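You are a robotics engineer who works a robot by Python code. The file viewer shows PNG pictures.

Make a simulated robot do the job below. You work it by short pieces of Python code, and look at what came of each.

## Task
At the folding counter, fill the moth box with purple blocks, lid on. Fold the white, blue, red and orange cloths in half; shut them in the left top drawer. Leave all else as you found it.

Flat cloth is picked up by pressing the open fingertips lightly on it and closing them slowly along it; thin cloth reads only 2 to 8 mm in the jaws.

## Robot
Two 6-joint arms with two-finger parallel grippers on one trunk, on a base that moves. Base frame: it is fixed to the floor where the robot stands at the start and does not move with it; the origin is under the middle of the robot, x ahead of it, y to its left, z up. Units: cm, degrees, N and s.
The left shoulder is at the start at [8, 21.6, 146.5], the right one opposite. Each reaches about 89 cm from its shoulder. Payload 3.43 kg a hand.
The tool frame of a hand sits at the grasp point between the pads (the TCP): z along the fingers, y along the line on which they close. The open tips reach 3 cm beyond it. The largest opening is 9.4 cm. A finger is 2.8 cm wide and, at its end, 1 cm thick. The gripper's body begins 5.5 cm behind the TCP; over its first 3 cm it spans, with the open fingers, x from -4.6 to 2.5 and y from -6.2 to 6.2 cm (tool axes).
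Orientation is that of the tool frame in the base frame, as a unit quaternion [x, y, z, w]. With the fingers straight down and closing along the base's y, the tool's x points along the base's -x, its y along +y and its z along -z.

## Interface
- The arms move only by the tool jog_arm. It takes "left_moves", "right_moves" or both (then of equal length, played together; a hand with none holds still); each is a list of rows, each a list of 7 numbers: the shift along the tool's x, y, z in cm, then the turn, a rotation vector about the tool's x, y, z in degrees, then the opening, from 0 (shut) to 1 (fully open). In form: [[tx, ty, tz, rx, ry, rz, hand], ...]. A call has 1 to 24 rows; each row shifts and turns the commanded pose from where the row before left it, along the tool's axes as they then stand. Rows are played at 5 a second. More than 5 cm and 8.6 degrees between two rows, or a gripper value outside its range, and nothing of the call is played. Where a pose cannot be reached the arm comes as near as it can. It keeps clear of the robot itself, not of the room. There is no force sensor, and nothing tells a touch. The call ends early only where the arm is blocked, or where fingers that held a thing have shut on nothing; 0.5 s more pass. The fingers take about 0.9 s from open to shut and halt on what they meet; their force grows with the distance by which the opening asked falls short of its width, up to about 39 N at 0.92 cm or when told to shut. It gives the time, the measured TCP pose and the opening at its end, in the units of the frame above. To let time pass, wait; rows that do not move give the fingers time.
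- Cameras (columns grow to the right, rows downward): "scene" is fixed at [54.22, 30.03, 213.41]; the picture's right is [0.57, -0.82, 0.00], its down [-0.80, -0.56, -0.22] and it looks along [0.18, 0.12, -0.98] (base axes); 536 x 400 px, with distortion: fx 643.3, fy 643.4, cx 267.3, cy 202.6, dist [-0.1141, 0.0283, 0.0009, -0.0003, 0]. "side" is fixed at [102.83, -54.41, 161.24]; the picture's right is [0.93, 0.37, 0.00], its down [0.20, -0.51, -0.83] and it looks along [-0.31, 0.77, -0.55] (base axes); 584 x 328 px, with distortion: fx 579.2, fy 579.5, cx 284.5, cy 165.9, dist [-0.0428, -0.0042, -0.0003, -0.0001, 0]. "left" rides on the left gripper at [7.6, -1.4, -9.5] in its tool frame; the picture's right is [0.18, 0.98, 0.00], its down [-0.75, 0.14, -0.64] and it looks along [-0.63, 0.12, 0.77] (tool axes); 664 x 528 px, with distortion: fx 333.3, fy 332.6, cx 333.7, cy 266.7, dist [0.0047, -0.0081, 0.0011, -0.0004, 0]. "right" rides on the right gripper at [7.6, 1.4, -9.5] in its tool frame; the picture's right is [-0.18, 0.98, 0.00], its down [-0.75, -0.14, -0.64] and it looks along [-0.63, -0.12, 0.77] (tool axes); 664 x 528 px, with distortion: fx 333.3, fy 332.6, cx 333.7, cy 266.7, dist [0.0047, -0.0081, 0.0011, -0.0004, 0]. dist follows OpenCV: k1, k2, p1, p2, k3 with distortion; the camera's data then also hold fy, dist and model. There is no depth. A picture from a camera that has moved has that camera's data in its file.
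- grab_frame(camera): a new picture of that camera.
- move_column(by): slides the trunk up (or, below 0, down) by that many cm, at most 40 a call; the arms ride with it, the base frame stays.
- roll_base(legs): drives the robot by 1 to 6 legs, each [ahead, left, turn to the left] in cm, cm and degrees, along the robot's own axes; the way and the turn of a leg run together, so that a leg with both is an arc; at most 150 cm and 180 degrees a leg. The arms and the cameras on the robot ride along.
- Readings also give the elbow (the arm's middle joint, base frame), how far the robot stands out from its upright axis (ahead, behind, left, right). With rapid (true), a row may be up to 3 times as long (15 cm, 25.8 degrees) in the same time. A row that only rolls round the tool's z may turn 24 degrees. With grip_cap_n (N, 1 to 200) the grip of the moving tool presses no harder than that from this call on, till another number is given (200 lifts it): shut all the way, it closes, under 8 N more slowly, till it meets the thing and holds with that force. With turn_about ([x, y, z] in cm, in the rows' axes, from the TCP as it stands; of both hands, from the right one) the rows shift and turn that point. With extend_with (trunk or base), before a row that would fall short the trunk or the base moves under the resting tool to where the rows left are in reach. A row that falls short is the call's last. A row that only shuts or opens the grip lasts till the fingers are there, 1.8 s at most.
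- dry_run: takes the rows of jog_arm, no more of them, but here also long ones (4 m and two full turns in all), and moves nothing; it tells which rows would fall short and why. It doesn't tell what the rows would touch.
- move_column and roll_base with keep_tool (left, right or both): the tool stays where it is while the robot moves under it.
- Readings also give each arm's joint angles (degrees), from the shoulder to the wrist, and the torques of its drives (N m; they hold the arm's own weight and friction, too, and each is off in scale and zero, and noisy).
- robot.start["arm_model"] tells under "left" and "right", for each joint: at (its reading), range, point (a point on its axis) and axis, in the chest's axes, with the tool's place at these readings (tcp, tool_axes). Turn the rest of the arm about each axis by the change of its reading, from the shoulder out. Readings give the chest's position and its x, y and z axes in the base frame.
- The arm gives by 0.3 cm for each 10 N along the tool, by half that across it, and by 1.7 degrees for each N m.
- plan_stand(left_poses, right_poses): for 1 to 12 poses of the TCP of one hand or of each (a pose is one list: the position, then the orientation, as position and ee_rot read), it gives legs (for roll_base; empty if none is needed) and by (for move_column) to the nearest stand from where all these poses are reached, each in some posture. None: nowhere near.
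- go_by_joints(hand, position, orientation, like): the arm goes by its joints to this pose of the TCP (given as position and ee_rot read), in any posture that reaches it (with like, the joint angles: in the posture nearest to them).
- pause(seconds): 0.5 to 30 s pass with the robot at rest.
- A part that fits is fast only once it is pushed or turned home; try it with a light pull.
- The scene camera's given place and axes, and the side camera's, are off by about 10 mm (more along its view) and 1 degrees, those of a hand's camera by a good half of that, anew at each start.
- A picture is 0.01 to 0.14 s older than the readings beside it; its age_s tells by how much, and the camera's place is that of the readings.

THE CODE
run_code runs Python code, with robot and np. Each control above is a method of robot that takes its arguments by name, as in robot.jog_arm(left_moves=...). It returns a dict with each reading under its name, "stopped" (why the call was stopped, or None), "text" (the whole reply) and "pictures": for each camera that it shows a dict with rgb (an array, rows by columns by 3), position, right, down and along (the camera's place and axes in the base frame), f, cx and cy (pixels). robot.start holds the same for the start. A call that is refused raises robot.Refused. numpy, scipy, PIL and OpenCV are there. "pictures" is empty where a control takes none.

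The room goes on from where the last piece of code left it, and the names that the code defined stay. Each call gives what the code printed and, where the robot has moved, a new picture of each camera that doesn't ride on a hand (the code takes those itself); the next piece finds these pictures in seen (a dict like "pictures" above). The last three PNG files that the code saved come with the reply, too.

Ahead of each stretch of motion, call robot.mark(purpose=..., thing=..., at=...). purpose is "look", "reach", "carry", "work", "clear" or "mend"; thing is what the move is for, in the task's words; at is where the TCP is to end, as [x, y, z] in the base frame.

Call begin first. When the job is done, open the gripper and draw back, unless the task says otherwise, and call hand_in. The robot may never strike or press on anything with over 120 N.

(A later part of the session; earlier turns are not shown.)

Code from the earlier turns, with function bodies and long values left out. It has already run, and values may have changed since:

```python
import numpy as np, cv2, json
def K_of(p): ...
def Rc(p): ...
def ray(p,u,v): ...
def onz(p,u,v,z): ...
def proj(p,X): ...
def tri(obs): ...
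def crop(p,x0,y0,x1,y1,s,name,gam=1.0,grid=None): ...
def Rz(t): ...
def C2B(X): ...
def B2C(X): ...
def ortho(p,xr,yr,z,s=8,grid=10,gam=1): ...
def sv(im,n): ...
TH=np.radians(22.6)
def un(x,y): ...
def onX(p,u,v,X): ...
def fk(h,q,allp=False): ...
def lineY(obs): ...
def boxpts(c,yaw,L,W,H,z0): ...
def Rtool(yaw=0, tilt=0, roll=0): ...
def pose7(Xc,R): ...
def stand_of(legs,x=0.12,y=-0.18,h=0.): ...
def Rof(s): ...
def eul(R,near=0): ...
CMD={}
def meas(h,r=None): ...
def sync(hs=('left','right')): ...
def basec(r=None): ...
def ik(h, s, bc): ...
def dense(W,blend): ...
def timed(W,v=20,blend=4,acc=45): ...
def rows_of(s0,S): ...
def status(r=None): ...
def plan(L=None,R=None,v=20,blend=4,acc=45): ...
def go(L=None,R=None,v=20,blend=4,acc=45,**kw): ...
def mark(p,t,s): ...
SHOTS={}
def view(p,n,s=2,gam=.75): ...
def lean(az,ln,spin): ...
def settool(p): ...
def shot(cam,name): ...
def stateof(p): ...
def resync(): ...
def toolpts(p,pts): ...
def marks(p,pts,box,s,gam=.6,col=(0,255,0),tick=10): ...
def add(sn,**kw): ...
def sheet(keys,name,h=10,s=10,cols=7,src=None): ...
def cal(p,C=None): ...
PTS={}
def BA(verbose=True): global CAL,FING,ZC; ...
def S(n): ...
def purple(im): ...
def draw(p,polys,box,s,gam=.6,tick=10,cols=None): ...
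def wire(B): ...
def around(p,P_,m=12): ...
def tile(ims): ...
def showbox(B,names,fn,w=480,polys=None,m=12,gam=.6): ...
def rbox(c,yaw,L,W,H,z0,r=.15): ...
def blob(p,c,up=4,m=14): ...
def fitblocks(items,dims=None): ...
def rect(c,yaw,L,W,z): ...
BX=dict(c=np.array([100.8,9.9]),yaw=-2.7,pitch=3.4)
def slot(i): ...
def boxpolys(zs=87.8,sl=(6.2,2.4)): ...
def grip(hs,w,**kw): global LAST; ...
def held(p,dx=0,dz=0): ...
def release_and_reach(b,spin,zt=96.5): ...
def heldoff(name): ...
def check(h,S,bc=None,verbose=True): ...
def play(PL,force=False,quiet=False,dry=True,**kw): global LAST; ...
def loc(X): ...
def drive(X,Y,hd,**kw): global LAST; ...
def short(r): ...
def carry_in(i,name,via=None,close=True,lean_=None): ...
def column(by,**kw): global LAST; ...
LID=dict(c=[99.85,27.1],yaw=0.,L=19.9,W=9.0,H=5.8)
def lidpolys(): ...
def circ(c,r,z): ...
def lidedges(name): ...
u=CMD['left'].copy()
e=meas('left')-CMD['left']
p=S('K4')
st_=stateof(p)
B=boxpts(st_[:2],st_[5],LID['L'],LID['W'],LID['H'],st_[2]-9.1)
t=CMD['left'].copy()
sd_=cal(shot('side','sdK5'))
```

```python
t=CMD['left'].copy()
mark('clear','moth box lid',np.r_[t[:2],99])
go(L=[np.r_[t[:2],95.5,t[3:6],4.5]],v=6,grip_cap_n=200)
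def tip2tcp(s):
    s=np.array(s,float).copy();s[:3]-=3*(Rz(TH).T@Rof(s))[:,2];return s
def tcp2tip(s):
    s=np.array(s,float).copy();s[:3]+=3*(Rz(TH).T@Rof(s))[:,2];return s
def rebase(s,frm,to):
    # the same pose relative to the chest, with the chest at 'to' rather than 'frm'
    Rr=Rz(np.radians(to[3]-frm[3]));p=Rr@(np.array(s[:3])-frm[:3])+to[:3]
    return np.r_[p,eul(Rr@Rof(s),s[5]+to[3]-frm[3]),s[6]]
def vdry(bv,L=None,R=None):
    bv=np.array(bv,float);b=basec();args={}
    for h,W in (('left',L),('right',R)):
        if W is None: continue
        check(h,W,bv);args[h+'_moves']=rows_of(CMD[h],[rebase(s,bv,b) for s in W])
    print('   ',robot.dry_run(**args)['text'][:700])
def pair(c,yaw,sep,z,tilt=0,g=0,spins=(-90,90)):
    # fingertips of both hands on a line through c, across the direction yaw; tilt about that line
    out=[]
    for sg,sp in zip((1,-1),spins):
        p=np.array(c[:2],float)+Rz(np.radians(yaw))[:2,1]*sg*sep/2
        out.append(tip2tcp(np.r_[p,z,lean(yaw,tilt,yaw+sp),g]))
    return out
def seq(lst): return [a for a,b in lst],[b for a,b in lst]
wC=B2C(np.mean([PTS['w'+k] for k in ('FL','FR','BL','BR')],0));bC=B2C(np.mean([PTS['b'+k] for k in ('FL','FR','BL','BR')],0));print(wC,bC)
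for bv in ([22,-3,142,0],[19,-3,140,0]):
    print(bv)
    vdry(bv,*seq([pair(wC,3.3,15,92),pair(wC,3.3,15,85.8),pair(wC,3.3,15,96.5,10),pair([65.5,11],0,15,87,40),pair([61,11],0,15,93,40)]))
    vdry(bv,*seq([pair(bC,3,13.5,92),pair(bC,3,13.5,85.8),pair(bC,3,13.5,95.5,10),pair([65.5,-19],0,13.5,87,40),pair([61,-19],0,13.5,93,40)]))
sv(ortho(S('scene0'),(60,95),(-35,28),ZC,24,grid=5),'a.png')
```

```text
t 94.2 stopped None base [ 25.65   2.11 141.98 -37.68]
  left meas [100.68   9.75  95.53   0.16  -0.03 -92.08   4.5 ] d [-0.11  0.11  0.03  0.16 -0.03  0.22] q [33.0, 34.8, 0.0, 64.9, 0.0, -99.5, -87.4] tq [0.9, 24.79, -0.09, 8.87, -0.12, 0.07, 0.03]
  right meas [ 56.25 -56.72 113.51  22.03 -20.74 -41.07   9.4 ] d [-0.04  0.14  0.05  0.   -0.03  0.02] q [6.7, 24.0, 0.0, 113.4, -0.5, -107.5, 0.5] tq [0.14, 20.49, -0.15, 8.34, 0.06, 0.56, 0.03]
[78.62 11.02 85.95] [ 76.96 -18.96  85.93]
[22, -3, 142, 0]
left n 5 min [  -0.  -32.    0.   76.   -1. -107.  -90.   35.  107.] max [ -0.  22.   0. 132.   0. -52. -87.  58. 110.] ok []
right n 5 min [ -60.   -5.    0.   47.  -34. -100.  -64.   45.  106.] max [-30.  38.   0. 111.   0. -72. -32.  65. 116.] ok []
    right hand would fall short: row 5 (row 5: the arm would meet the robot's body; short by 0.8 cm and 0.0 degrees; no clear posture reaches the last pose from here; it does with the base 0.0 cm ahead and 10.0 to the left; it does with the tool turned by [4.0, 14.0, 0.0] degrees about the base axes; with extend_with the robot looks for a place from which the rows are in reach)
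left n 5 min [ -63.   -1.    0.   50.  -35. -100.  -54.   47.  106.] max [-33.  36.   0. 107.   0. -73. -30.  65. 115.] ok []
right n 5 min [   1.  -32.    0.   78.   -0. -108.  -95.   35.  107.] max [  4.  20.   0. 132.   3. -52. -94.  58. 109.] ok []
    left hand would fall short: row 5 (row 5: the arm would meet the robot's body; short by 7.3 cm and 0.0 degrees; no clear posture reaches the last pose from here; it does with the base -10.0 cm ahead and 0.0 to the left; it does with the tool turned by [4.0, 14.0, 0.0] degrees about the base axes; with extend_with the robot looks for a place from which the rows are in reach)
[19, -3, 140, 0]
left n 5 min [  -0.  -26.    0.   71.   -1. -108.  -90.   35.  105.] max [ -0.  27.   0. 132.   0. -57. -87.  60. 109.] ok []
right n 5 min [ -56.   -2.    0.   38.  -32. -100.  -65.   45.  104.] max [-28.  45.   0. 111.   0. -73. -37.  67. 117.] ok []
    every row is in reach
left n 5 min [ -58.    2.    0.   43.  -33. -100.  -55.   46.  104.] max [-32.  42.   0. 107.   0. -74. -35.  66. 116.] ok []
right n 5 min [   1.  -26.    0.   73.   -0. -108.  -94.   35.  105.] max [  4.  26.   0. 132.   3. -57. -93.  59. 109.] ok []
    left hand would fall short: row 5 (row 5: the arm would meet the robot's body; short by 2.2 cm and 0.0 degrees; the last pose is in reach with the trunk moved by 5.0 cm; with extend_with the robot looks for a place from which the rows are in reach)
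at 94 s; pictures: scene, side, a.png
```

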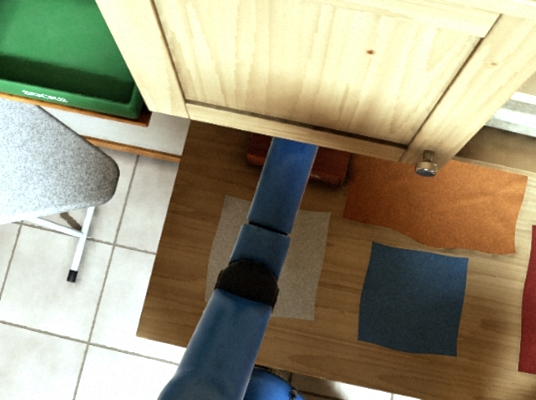

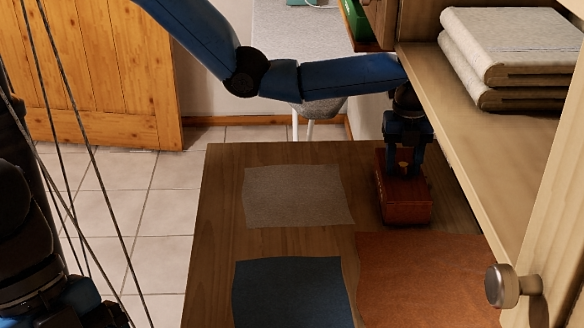

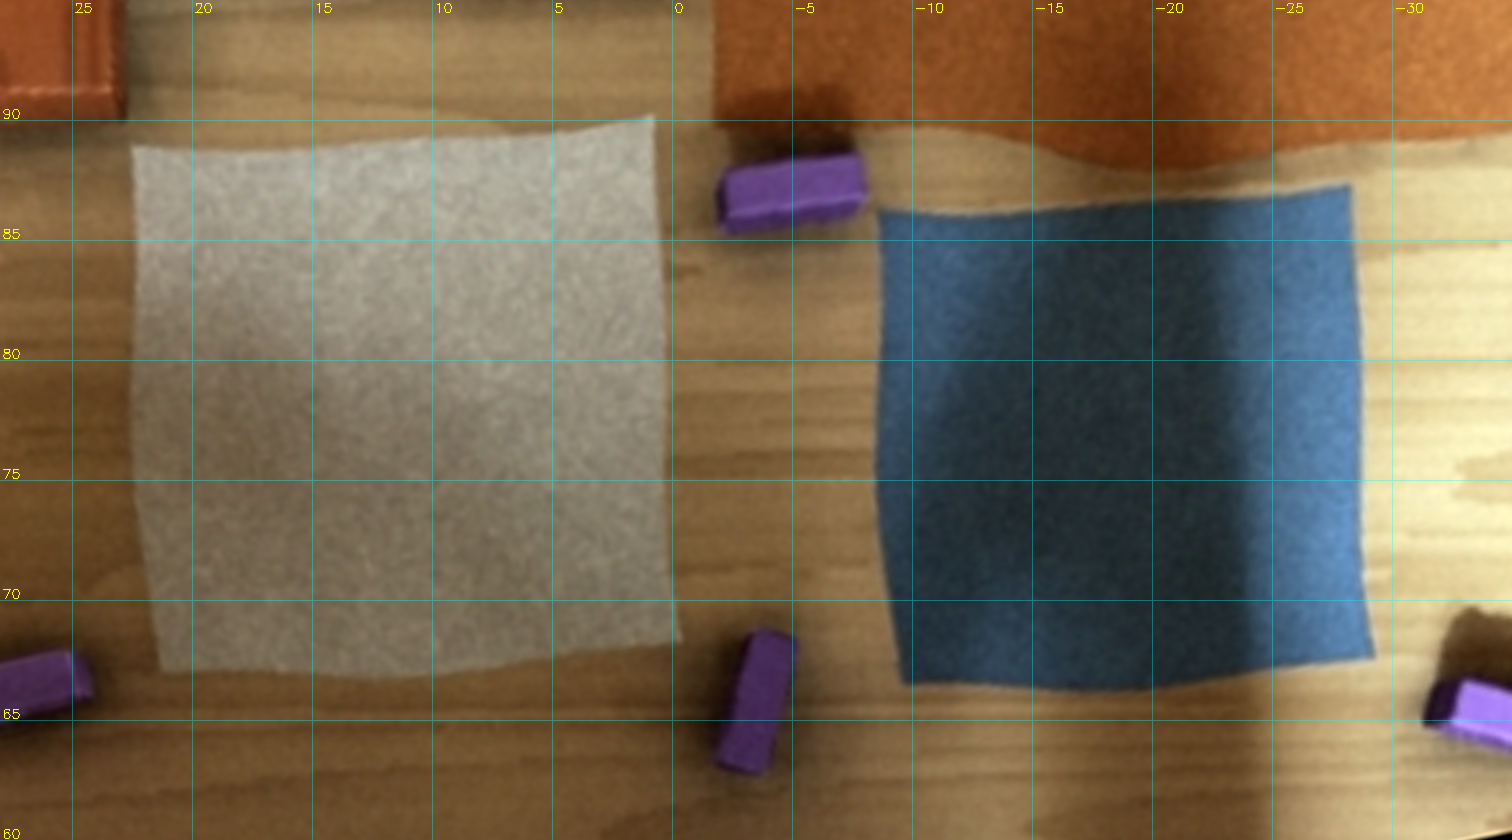

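```python
wM=np.array([78.45,11.2]);wY=3.3
bv=np.array([20,5,142,0.]);b=basec()
Lh,Rh=pair(wM,wY,15,91.5,g=4.0)
Rr=rebase(Rh+[-1,-2,1,0,0,0,0],bv,b);print(Lh,Rr)
u=CMD['left'].copy();u[2]=99.8
u2=u.copy();u2[:2]=[91,13.5];u2[2]=99.5
r0=CMD['right']
mark('reach','white cloth',pair(wM,wY,15,85.8)[0])
go(L=[u,u2,Lh],R=[r0+(Rr-r0)*.1,r0+(Rr-r0)*.5,Rr],v=22,blend=[0,2,6,0])
shot('left','L6');view(SHOTS['L6'],'a.png',1.5,.55)
drive(20,5,0,keep_tool='left')
shot('left','L7');shot('right','R7');shot('side','sd7');shot('scene','sc7')
sv(tile([marks(SHOTS[n],[],(0,0,664,380),1,.55,tick=50)[::-1,::-1] for n in ('L7','R7')]),'b.png')
sv(marks(SHOTS['sd7'],[],(355,130,450,235),8,.6),'c.png')
```

```text
[ 78.02  18.69  94.5   -0.     0.   -86.7    4.  ] [ 69.45 -35.87  95.48  -0.     0.    55.62   4.  ]
left n 16 min [  33.   -2.    0.   65.   -0. -117.  -94.   43.  106.] max [  45.   36.    0.  115.    0. -100.  -88.   61.  115.] BAD [(6, 'j5 -115'), (7, 'j5 -116'), (8, 'j5 -117'), (9, 'j5 -117'), (10, 'j5 -116'), (11, 'j5 -116')]
Traceback (most recent call last):
  File "code45", line 10, in <module>
    go(L=[u,u2,Lh],R=[r0+(Rr-r0)*.1,r0+(Rr-r0)*.5,Rr],v=22,blend=[0,2,6,0])
    ~~^^^^^^^^^^^^^^^^^^^^^^^^^^^^^^^^^^^^^^^^^^^^^^^^^^^^^^^^^^^^^^^^^^^^^
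  File "code8", line 98, in go
    def go(L=None,R=None,v=20,blend=4,acc=45,**kw): return play(plan(L,R,v,blend,acc),**kw)
                                                           ~~~~^^^^^^^^^^^^^^^^^^^^^^^^^^^^
  File "code26", line 23, in play
    if check(h,S_,verbose=False) and not force: check(h,S_);raise RuntimeError('check failed')
                                                            ^^^^^^^^^^^^^^^^^^^^^^^^^^^^^^^^^^
RuntimeError: check failed
at 94 s; pictures: none, as the robot has not moved
```

```python
Lh,Rh=pair(wM,wY,15,90.8,g=4.0)
u=CMD['left'].copy();u[2]=99.2
u2=u.copy();u2[:3]=[93,12.7,98.3]
PL=plan(L=[u,u2,Lh],R=[r0+(Rr-r0)*.1,r0+(Rr-r0)*.4,Rr],v=22,blend=[0,1.2,3,0]);check('left',PL['left']);check('right',PL['right'])
play(PL)
shot('left','L6');view(SHOTS['L6'],'a.png',1.5,.55)
drive(20,5,0,keep_tool='left')
shot('left','L7');shot('right','R7');shot('side','sd7');shot('scene','sc7')
sv(tile([marks(SHOTS[n],[],(0,0,664,380),1,.55,tick=50)[::-1,::-1] for n in ('L7','R7')]),'b.png')
sv(marks(SHOTS['sd7'],[],(355,130,450,235),8,.6),'c.png')
```

```text
left n 16 min [  33.   -2.    0.   65.   -0. -114.  -94.   43.  106.] max [  45.   36.    0.  114.    0. -100.  -88.   61.  115.] BAD [(9, 'j5 -114'), (10, 'j5 -114')]
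right n 16 min [ -20.   23.    0.   73.   -4. -108.  -73.   44.  110.] max [   6.   30.    0.  113.   -0. -103.   -1.   59.  112.] ok []
left n 16 min [  33.   -2.    0.   65.   -0. -114.  -94.   43.  106.] max [  45.   36.    0.  114.    0. -100.  -88.   61.  115.] BAD [(9, 'j5 -114'), (10, 'j5 -114')]
Traceback (most recent call last):
  File "code46", line 6, in <module>
    play(PL)
    ~~~~^^^^
  File "code26", line 23, in play
    if check(h,S_,verbose=False) and not force: check(h,S_);raise RuntimeError('check failed')
                                                            ^^^^^^^^^^^^^^^^^^^^^^^^^^^^^^^^^^
RuntimeError: check failed
at 94 s; pictures: none, as the robot has not moved
```

```python
u2[3]=6
PL=plan(L=[u,u2,Lh],R=[r0+(Rr-r0)*.1,r0+(Rr-r0)*.4,Rr],v=22,blend=[0,1.2,3,0]);check('left',PL['left']);check('right',PL['right'])
play(PL)
shot('left','L6');view(SHOTS['L6'],'a.png',1.5,.55)
drive(20,5,0,keep_tool='left')
shot('left','L7');shot('right','R7');shot('side','sd7');shot('scene','sc7')
def hv(n,s=1,gam=.6,h=380): 
    im=SHOTS[n]['rgb'][:h][::-1,::-1];im=(255*(im/255.)**gam).astype(np.uint8);return cv2.resize(im,None,fx=s,fy=s,interpolation=cv2.INTER_CUBIC)
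sv(tile([hv('L7'),hv('R7')]),'b.png')
sv(marks(SHOTS['sd7'],[],(355,130,450,235),8,.6),'c.png')
```

```text
left n 16 min [  33.   -2.    0.   65.   -0. -112.  -94.   43.  106.] max [  45.   36.    0.  114.    0. -100.  -88.   61.  115.] ok []
right n 16 min [ -20.   23.    0.   73.   -4. -108.  -73.   44.  110.] max [   6.   30.    0.  113.   -0. -103.   -1.   59.  112.] ok []
t 98.5 stopped None base [ 25.63   2.12 141.98 -37.67]
  left meas [ 77.94  18.81  93.86   0.13  -0.19 -86.71   3.92] d [-0.08  0.13  0.06  0.13 -0.19 -0.01] q [45.6, -2.2, 0.0, 114.7, 0.2, -112.4, -94.6] tq [0.62, 10.54, -0.07, 8.54, -0.06, 0.01, 0.07]
  right meas [ 69.45 -35.8   95.46   0.21  -0.3   55.63   4.  ] d [-0.01  0.07 -0.02  0.21 -0.3   0.01] q [-20.2, 29.9, 0.0, 73.2, -0.2, -102.8, -73.0] tq [-0.21, 24.95, 0.33, 9.15, 0.07, 0.1, -0.15]
t 104.4 stopped None base [ 20.05   5.   141.98  -0.22]
  left meas [ 78.03  18.61  93.83  -0.16   0.03 -87.12   3.92] d [0. 0. 0. 0. 0. 0.] q [-8.8, 25.3, 0.0, 77.8, 0.0, -103.2, -78.1] tq [0.4, 22.28, 0.02, 9.16, -0.08, -0.13, 0.12]
  right meas [77.91  1.55 95.5   0.32 -0.06 92.98  4.  ] d [0. 0. 0. 0. 0. 0.] q [-20.2, 30.0, 0.0, 73.2, -0.2, -102.9, -73.0] tq [0.2, 24.26, 0.01, 8.92, 0.1, 0.1, 0.05]
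[63.0, 40.0, 36.0, 35.0] []
settle [array([ 0.05, -0.09, -0.01]), array([-0.03,  0.05, -0.  ])]
at 104 s; pictures: scene, side, a.png, b.png, c.png
```

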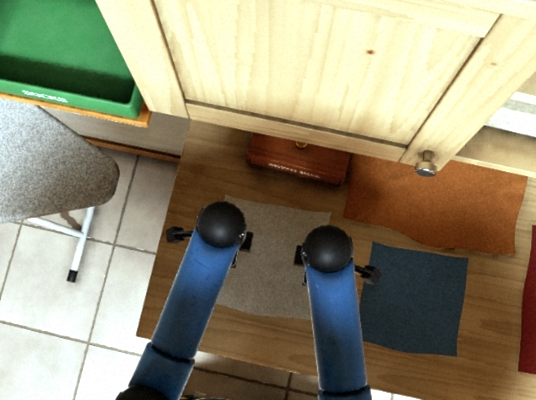

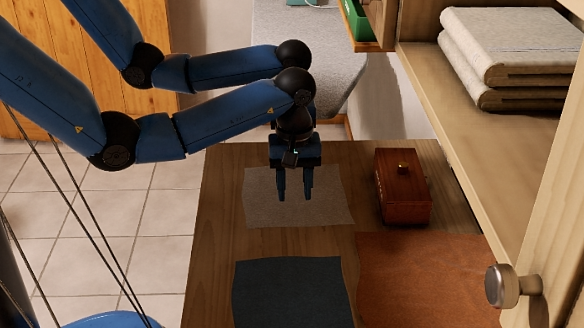

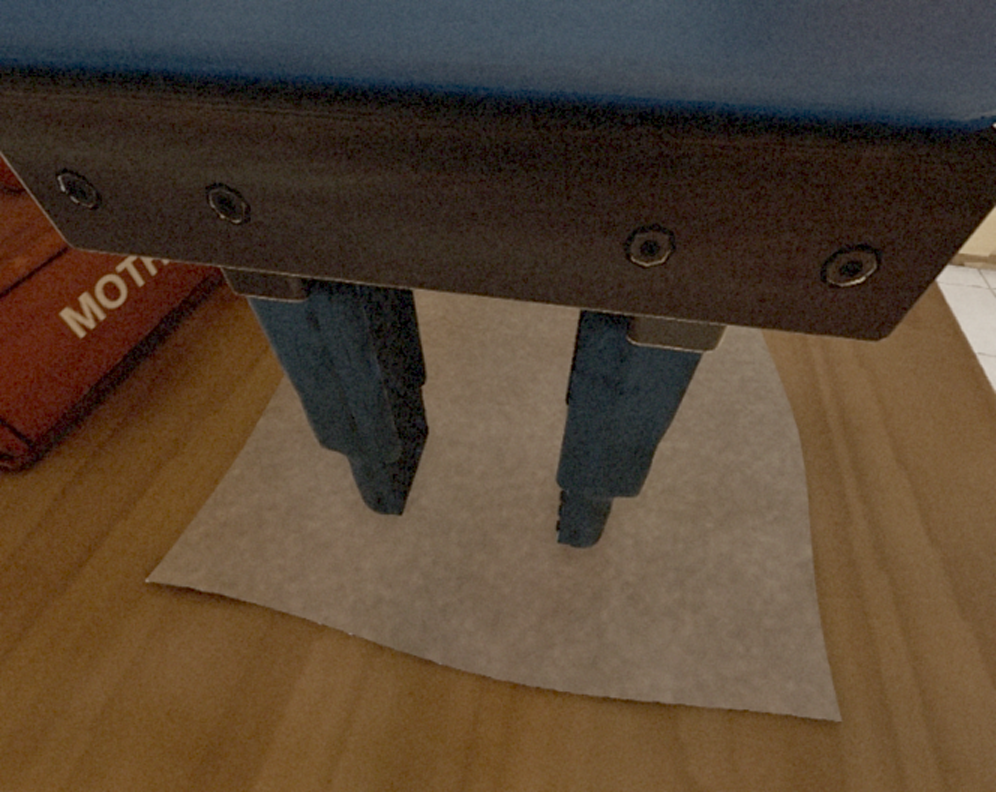

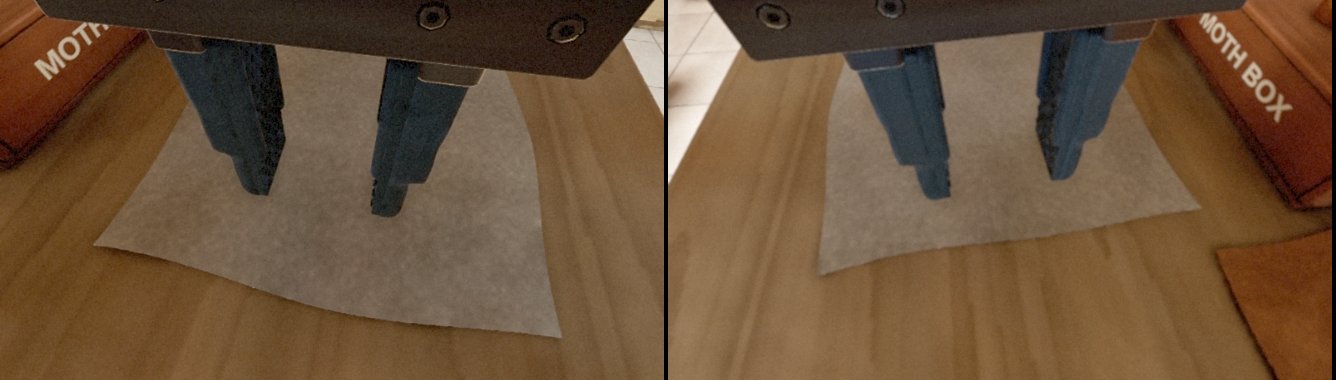

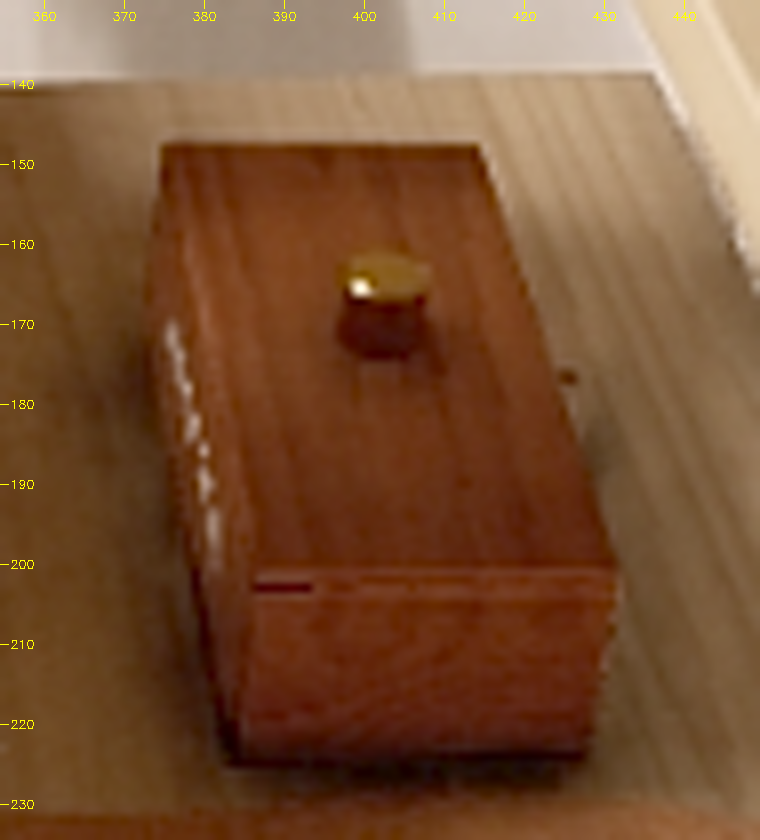

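```python
for n,cs in (('L7',dict(wBL=(96,245),wFL=(561,337))),('R7',dict(wFR=(819-668,275),wBR=(1201-668,209),oFL=(1216-668,251)))):
    for k,(x_,y_) in cs.items(): print(n,k,B2C(onz(S(n),663-x_,379-y_,ZC)),B2C(PTS[k]))
A=pair(wM,wY,15,87.0,g=4.0);B=pair(wM,wY,15,85.75,g=4.0)
go(*seq([A,B]),v=[12,3],blend=.5)
for h in CMD: print(h,'tip',tcp2tip(meas(h)))
shot('left','L8');shot('right','R8')
sv(tile([hv('L8'),hv('R8')]),'b.png')
```

```text
L7 wBL [88.92 22.47 85.95] [88.96 22.52 85.96]
L7 wFL [67.05 21.26 85.95] [66.97 21.26 85.96]
R7 wFR [68.38 -0.38 85.95] [68.3  -0.43 85.94]
R7 wBR [90.18  0.65 85.95] [90.24  0.75 85.95]
R7 oFL [89.78 -1.75 85.95] [89.73 -1.76 85.97]
t 106.1 stopped None base [ 19.86   4.97 142.01  -0.22]
  left meas [ 77.95  18.79  89.07   0.09   0.07 -86.61   3.89] d [-0.07  0.1   0.32  0.09  0.07  0.09] q [-8.6, 24.8, 0.0, 69.7, 0.0, -94.5, -77.8] tq [0.09, 16.82, 0.1, 6.44, 0.21, -0.06, 0.18]
  right meas [78.88  3.69 89.1   0.23 -0.12 93.55  3.96] d [ 0.   -0.02  0.35  0.23 -0.12  0.25] q [-22.0, 33.9, 0.0, 54.8, -0.2, -88.6, -71.7] tq [0.43, 21.23, -0.25, 5.66, 0.15, 0.03, -0.05]
left tip [ 77.95  18.79  86.07   0.09   0.07 -86.61   3.89]
right tip [78.9   3.68 86.1   0.23 -0.12 93.55  3.96]
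at 106 s; pictures: scene, side, b.png
```

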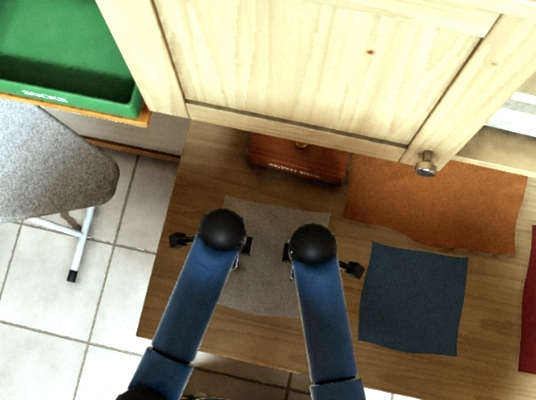

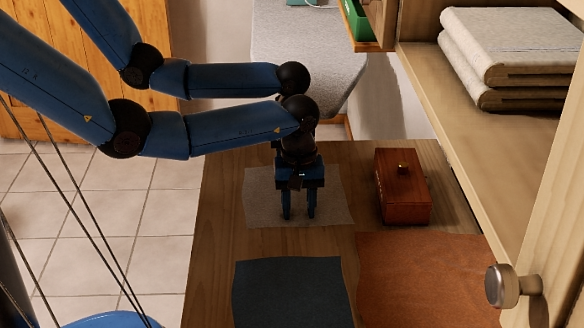

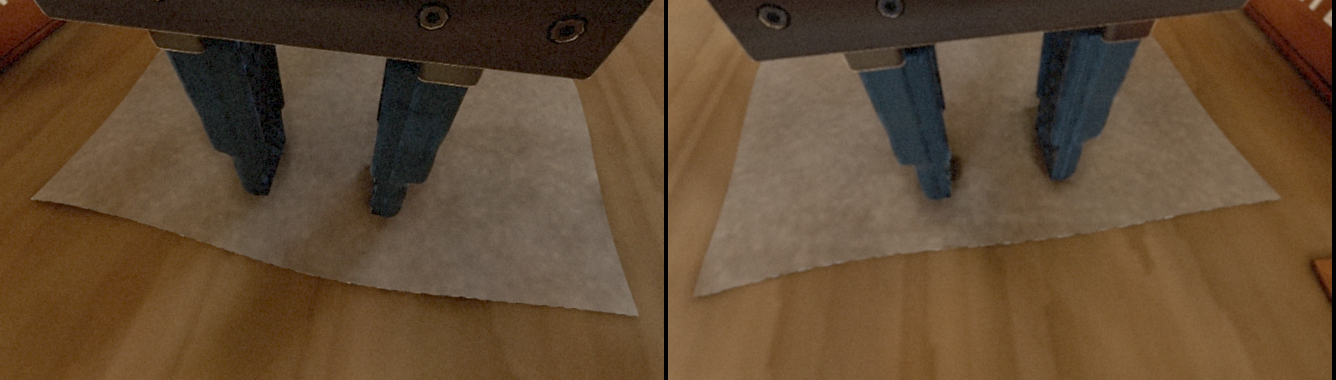

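```python
def pinch(hs=('left','right'),n=8,dz=0.,shift=None,tail=2):
    PL={}
    for h in hs:
        s0=CMD[h];L_=[]
        for i in range(1,n+1):
            s=s0.copy();s[6]=s0[6]*(1-i/n);s[2]+=dz*i/n
            if shift is not None: s[:2]+=np.array(shift[h])*i/n
            L_.append(s)
        PL[h]=np.array(L_+[L_[-1]]*tail)
    return play(PL,grip_cap_n=200)
mark('work','white cloth',CMD['left'])
pinch(dz=.1)
shot('left','L9');shot('right','R9');shot('side','sd9')
sv(tile([hv('L9'),hv('R9')]),'b.png')
sv(marks(SHOTS['sd9'],[],(230,140,370,240),8,.6),'c.png')
```

```text
t 124.9 stopped None base [ 19.91   4.97 141.99  -0.22]
  left meas [ 77.94  18.75  89.1    0.39  -0.15 -86.77   0.18] d [-0.08  0.06  0.25  0.39 -0.15 -0.07] q [-8.6, 24.6, 0.0, 70.3, 0.1, -94.5, -78.0] tq [1.32, 18.34, -0.21, 6.92, -0.49, -0.01, 0.04]
  right meas [78.91  3.71 89.1   0.12  0.23 93.29  0.22] d [ 0.02 -0.    0.25  0.12  0.23 -0.01] q [-21.9, 33.7, 0.0, 55.1, 0.1, -88.7, -71.6] tq [0.89, 22.16, 0.55, 6.72, -0.22, -0.15, 0.08]
at 125 s; pictures: scene, side, b.png, c.png
```

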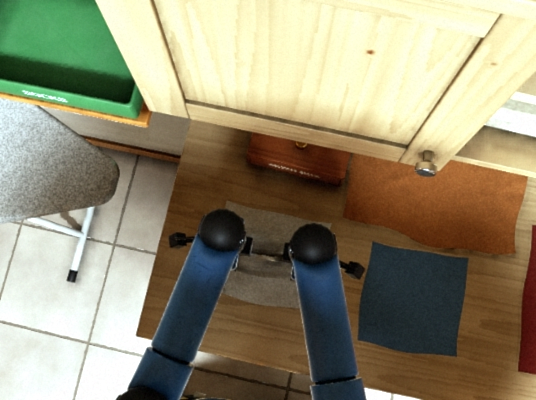

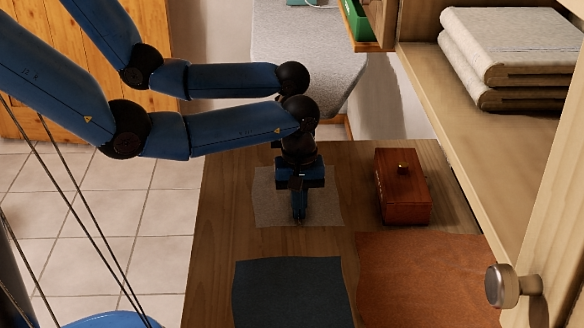

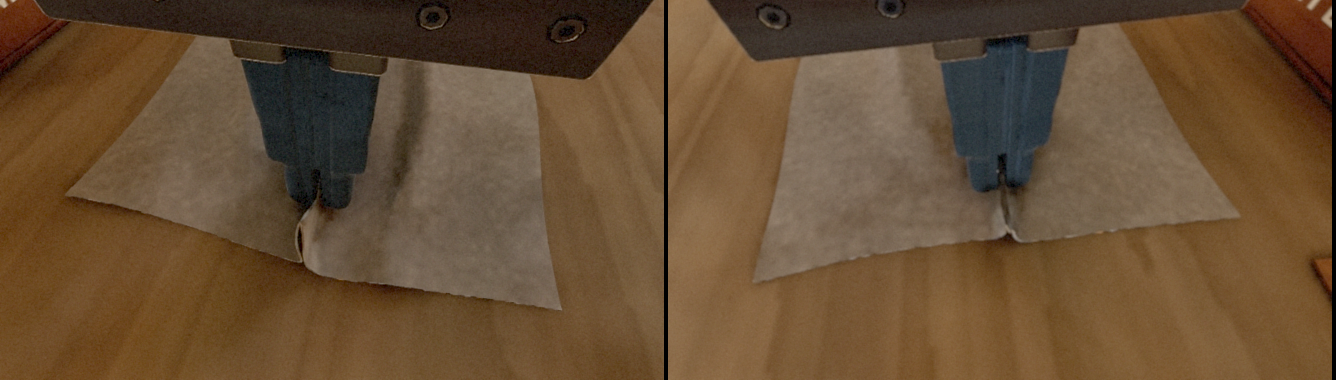

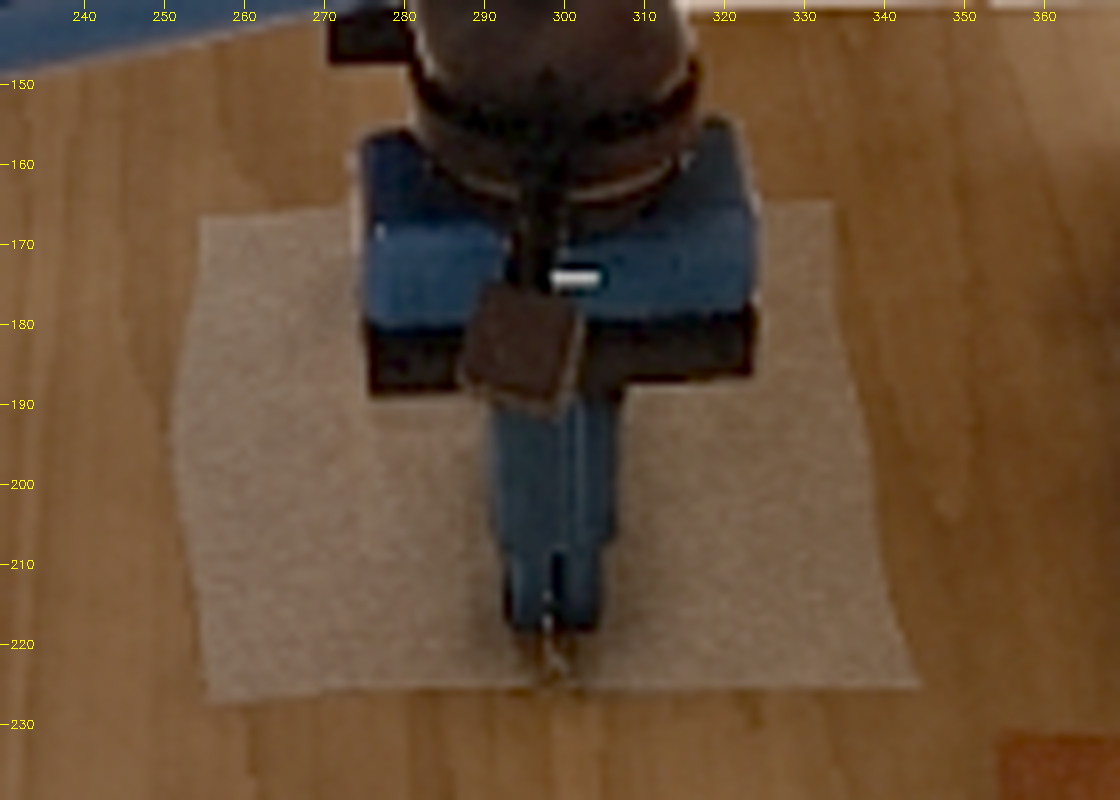

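```python
def hp(n,x_,y_,z=None,h=380,s=1): return B2C(onz(S(n),663-((x_+.5)/s-.5),h-1-((y_+.5)/s-.5),ZC if z is None else z))
print('BL',hp('L9',69,194),'FL',hp('L9',561,309),'FR',hp('R9',754-668,281),'BR',hp('R9',1239-668,216))
mark('work','white cloth',pair(wM,wY,15,96.3,10)[0])
go(*seq([pair(wM,wY,15,90,0),pair(wM,wY,15,96.3,10)]),v=9,blend=2)
shot('left','L10');shot('right','R10');shot('side','sd10')
sv(tile([hv('L10'),hv('R10')]),'b.png')
sv(marks(SHOTS['sd10'],[],(230,110,370,240),8,.6),'c.png')
```

```text
BL [87.81 21.86 85.95] FL [69.45 21.62 85.95] FR [70.08 -0.02 85.95] BR [88.02  0.21 85.95]
t 126.9 stopped None base [ 20.06   4.99 141.98  -0.22]
  left meas [ 77.43  18.71  99.26   9.72   0.55 -86.9    0.18] d [-0.07  0.05  0.01 -0.26 -0.02 -0.15] q [-9.6, 20.6, 0.0, 94.5, -2.2, -105.7, -77.8] tq [0.59, 20.73, -0.08, 8.41, -0.31, 0.33, 0.06]
  right meas [78.39  3.69 99.3   9.79  0.47 93.2   0.22] d [ 0.03  0.01  0.05 -0.19 -0.11 -0.05] q [-23.5, 27.7, 0.0, 83.4, -3.6, -101.8, -71.0] tq [0.06, 23.81, -0.04, 8.57, -0.03, 0.14, -0.05]
at 127 s; pictures: scene, side, b.png, c.png
```

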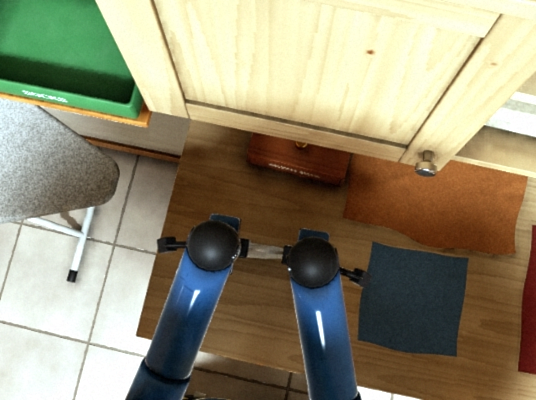

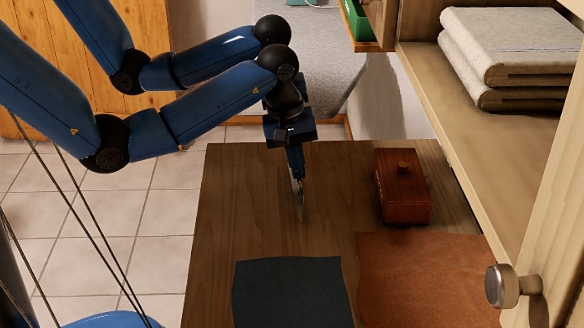

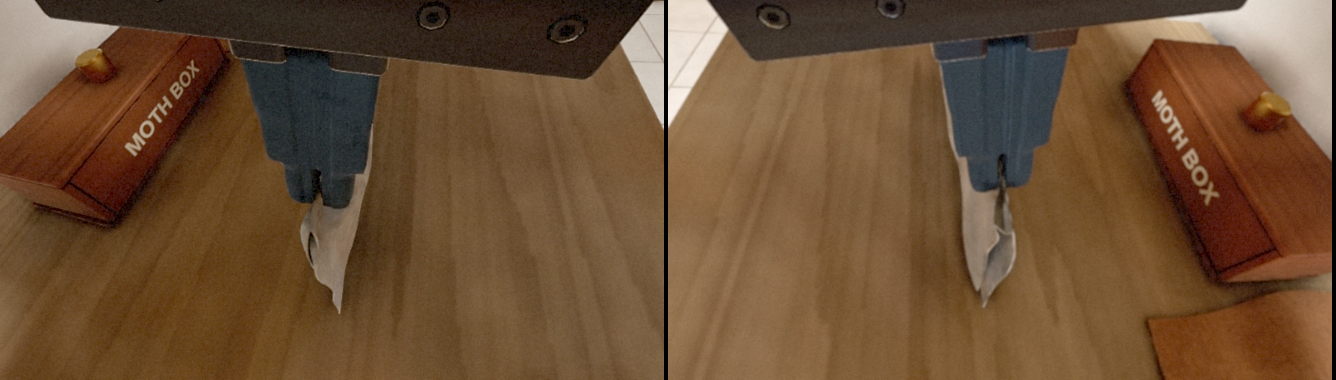

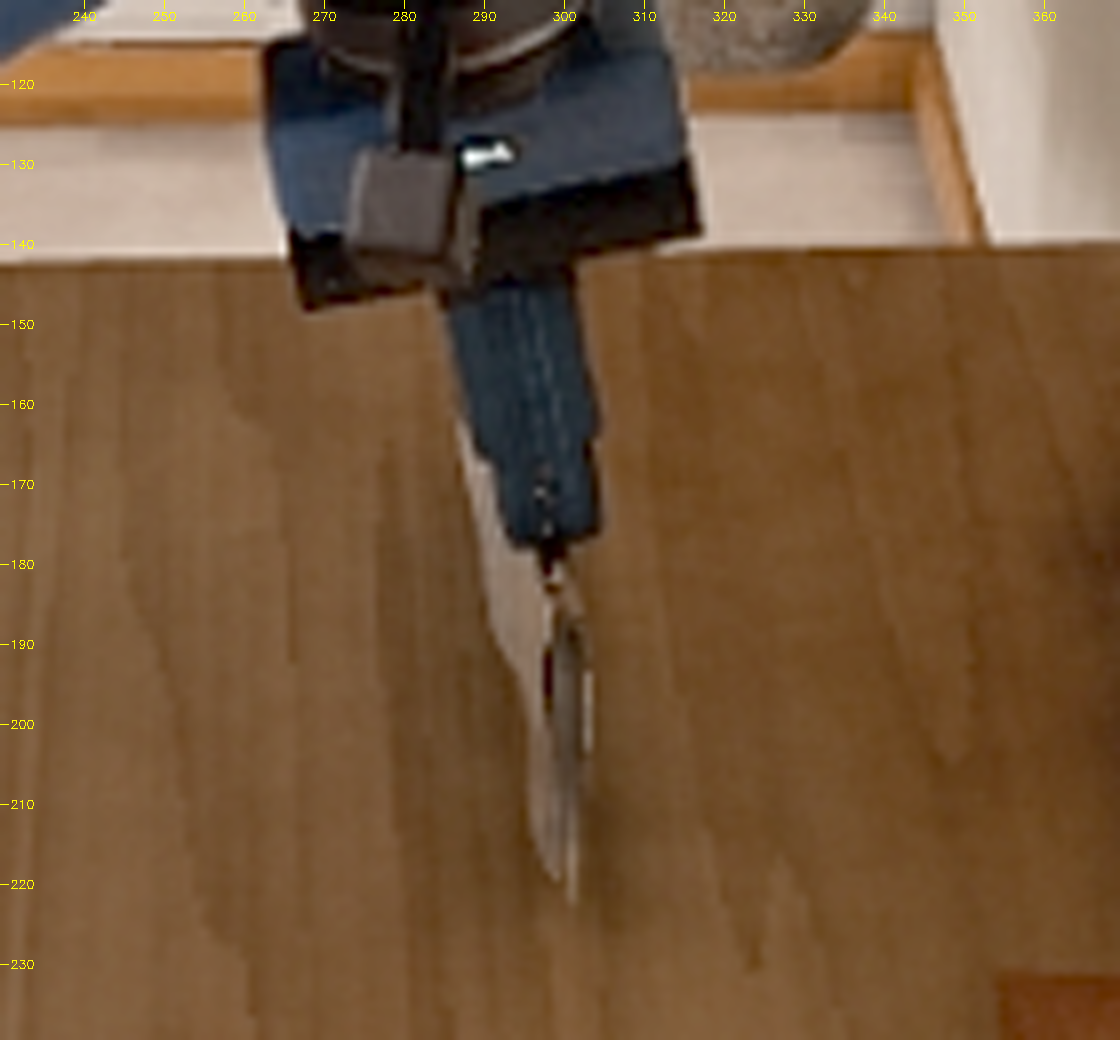

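```python
yc=11.2
W=[pair([75.5,yc],2.5,15,94.0,18),pair([69.5,yc],1,15,88.8,34),pair([65.7,yc],0,15,87.3,40)]
mark('work','white cloth',W[-1][0])
go(*seq(W),v=9,blend=3)
shot('left','L11');shot('right','R11');shot('side','sd11');shot('scene','sc11')
sv(tile([hv('L11'),hv('R11')]),'b.png')
sv(marks(SHOTS['sd11'],[],(170,130,310,240),8,.6),'c.png')
```

```text
t 130.1 stopped None base [ 20.     4.98 141.99  -0.22]
  left meas [ 63.7   18.75  89.63  40.25  -0.08 -90.15   0.18] d [-0.07  0.05  0.03  0.25 -0.08 -0.15] q [-18.8, -18.9, 0.0, 113.4, -14.5, -56.7, -67.3] tq [1.09, 4.59, -0.08, 9.55, -0.45, 0.83, 0.0]
  right meas [63.73  3.64 89.63 39.84  0.31 90.01  0.22] d [-0.04 -0.06  0.03 -0.16  0.31  0.01] q [-41.8, -8.4, 0.0, 104.6, -27.4, -66.6, -44.2] tq [0.6, 8.95, 0.01, 9.59, -0.31, 0.31, 0.03]
at 130 s; pictures: scene, side, b.png, c.png
```

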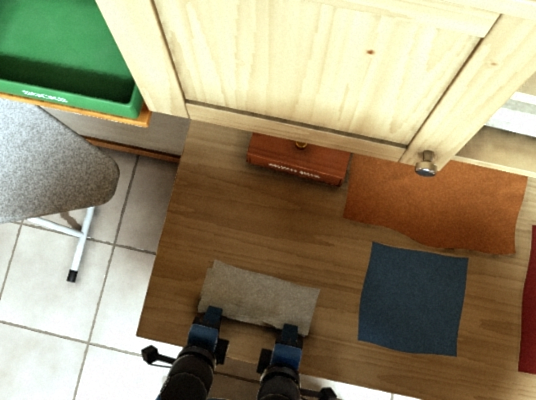

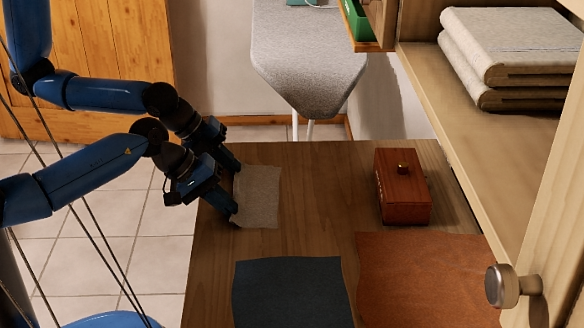

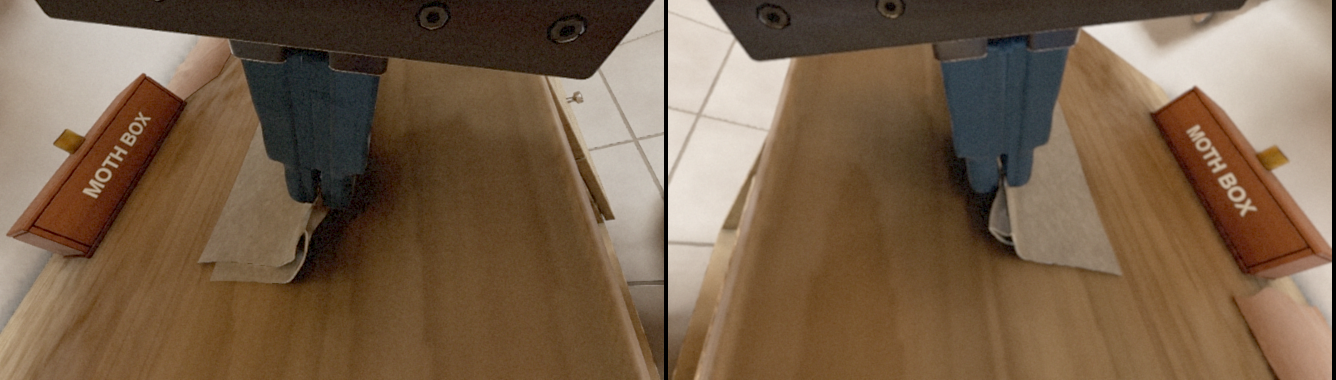

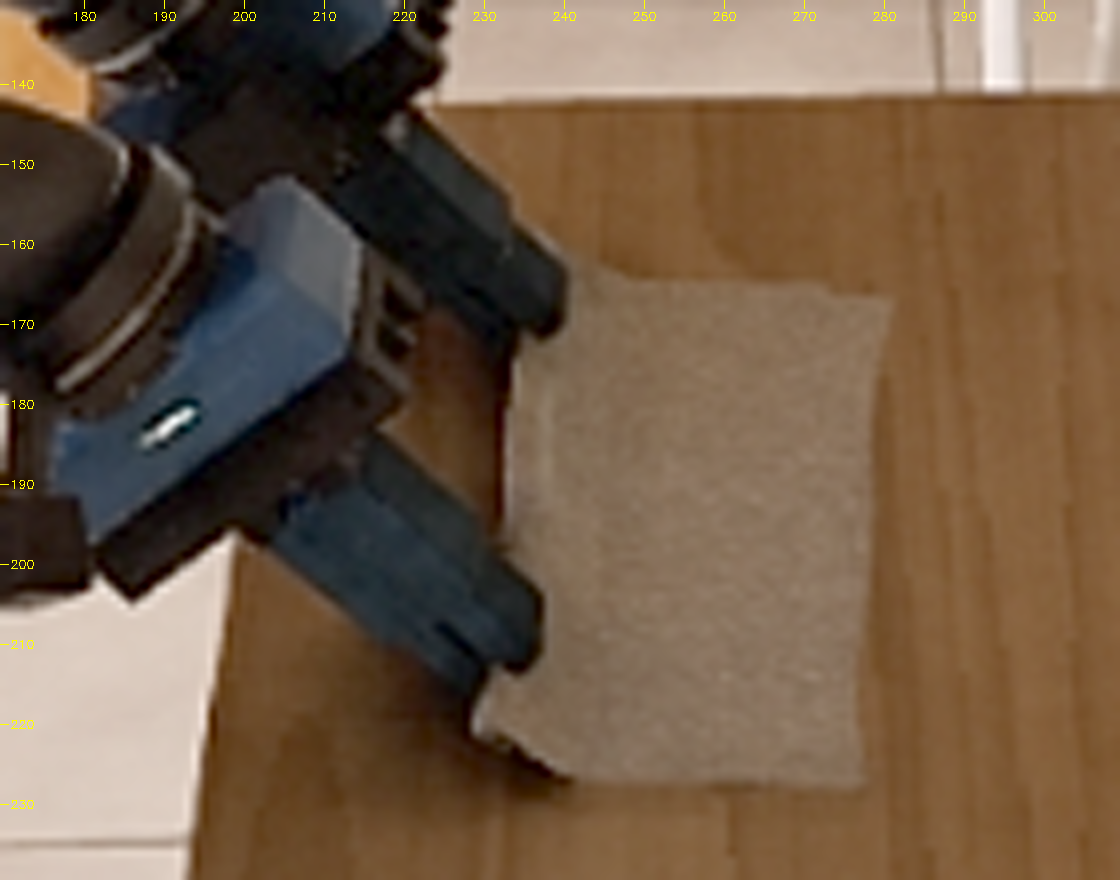

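```python
bM=np.array([76.8,-18.8]);bY=3.0
mark('clear','white cloth',pair([61.5,yc],0,15,90,38)[0])
grip(('left','right'),1.6)
sh=np.array([-1.,-30.])
W=[pair([62.5,yc],0,15,88.0,40,1.6),pair([62.5,yc],0,15,91.5,30,2.2),pair(bM-sh,bY,13.5,91,0,4.0)]
go(*seq(W),v=[7,12,20],blend=[0,1.5,2.5,0])
mark('reach','blue cloth',pair(bM,bY,13.5,86)[0])
b=basec();drive(b[0]+sh[0],b[1]+sh[1],0)
shot('left','L12');shot('right','R12');shot('side','sd12');shot('scene','sc12')
sv(tile([hv('L12'),hv('R12')]),'b.png')
sv(ortho(S('sc12'),(55,82),(-5,28),ZC,28,grid=5),'c.png')
```

```text
grip [1.58, 1.58] t 131.7 None
t 134.8 stopped None base [ 20.08   4.99 141.98  -0.22]
  left meas [ 77.42  18.02  94.    -0.07   0.09 -86.87   4.  ] d [-0.03  0.08  0.   -0.07  0.09  0.13] q [-9.6, 24.4, 0.0, 79.5, -0.1, -104.0, -77.1] tq [0.51, 21.08, -0.04, 9.25, -0.09, 0.02, 0.07]
  right meas [78.11  4.45 93.97  0.09  0.07 92.88  4.  ] d [-0.04 -0.   -0.03  0.09  0.07 -0.12] q [-23.0, 32.1, 0.0, 66.8, 0.1, -98.7, -70.2] tq [-0.31, 24.3, -0.35, 9.08, 0.01, 0.05, 0.04]
t 137.2 stopped None base [ 19.01 -24.54 141.98   0.02]
  left meas [ 76.32 -11.31  93.91  -0.09  -0.07 -86.71   4.  ] d [0. 0. 0. 0. 0. 0.] q [-9.5, 24.4, 0.0, 79.4, -0.1, -103.9, -77.2] tq [0.53, 21.04, -0.15, 9.21, 0.05, 0.06, 0.04]
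  right meas [ 77.06 -24.93  93.99   0.09   0.07  93.23   4.  ] d [0. 0. 0. 0. 0. 0.] q [-23.0, 32.1, 0.0, 66.9, 0.1, -98.7, -70.2] tq [0.41, 25.27, 0.41, 8.54, -0.16, 0.03, 0.03]
[63.0, 40.0, 30.0, 37.0] []
settle [array([ 0.06, -0.1 ,  0.01]), array([-0.06,  0.06, -0.  ])]
at 137 s; pictures: scene, side, b.png, c.png
```

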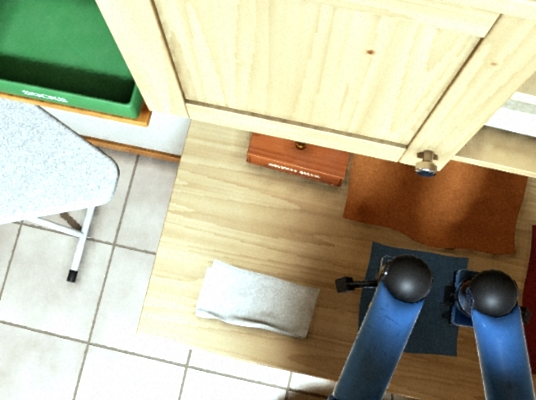

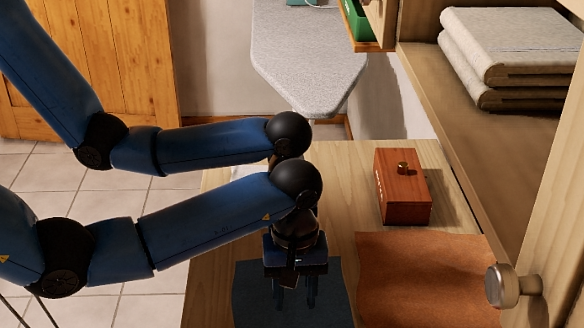

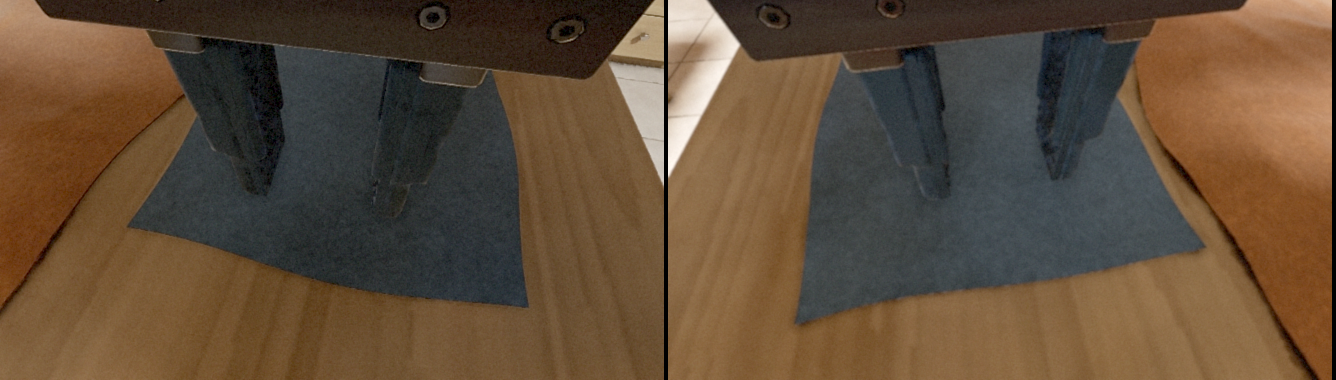

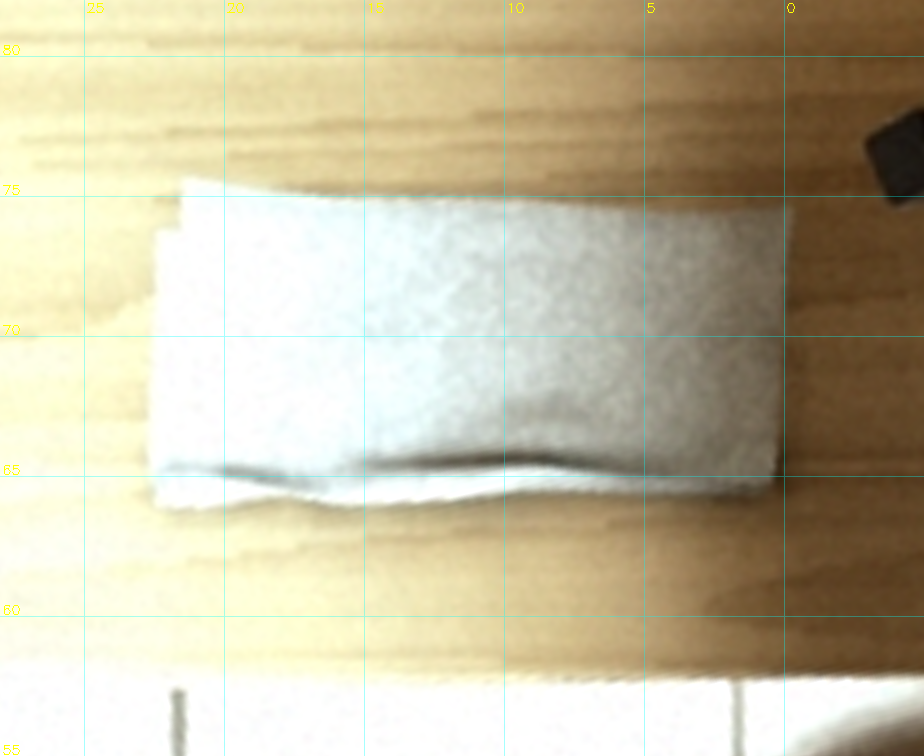

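```python
bM=np.array([76.95,-18.6])
go(*seq([pair(bM,bY,13.5,87.0,g=4.0),pair(bM,bY,13.5,85.82,g=4.0)]),v=[12,3],blend=.5)
for h in CMD: print(h,'tip',tcp2tip(meas(h)))
mark('work','blue cloth',CMD['left'])
d=-Rz(np.radians(bY))[:2,1]*.6
pinch(n=8,dz=.03,shift={'left':d,'right':d},tail=1)
shot('left','L13');shot('right','R13');shot('side','sd13')
sv(tile([hv('L13'),hv('R13')]),'b.png')
```

```text
t 138.4 stopped None base [ 18.84 -24.84 142.01   0.01]
  left meas [ 76.5  -12.01  89.07  -0.07   0.09 -87.18   3.96] d [-0.1  -0.15  0.25 -0.07  0.09 -0.18] q [-10.0, 24.6, 0.0, 70.2, -0.1, -94.8, -77.2] tq [0.52, 19.2, -0.13, 7.05, -0.03, -0.11, 0.11]
  right meas [ 77.29 -25.57  89.1    0.19   0.13  93.23   4.  ] d [-0.01 -0.22  0.28  0.19  0.13  0.23] q [-22.4, 32.8, 0.0, 56.6, 0.0, -89.3, -70.7] tq [-0.59, 22.81, 0.21, 6.95, 0.12, 0.11, 0.03]
left tip [ 76.5  -12.01  86.07  -0.07   0.09 -87.18   3.96]
right tip [ 77.3  -25.56  86.1    0.19   0.13  93.23   4.  ]
t 165.4 stopped None base [ 18.87 -24.83 141.99   0.02]
  left meas [ 76.57 -12.53  89.08   0.23  -0.12 -87.02   0.18] d [-0.06 -0.07  0.23  0.23 -0.12 -0.02] q [-10.5, 24.7, 0.0, 70.1, 0.1, -94.5, -76.4] tq [0.76, 19.13, -0.06, 7.33, -0.16, 0.18, 0.06]
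  right meas [ 77.37 -26.08  89.1    0.08   0.48  93.13   0.22] d [ 0.04 -0.14  0.25  0.08  0.48  0.13] q [-21.7, 32.5, 0.0, 57.2, 0.5, -89.5, -71.3] tq [0.58, 22.8, 0.17, 7.77, -0.15, -0.02, -0.02]
at 165 s; pictures: scene, side, b.png
```

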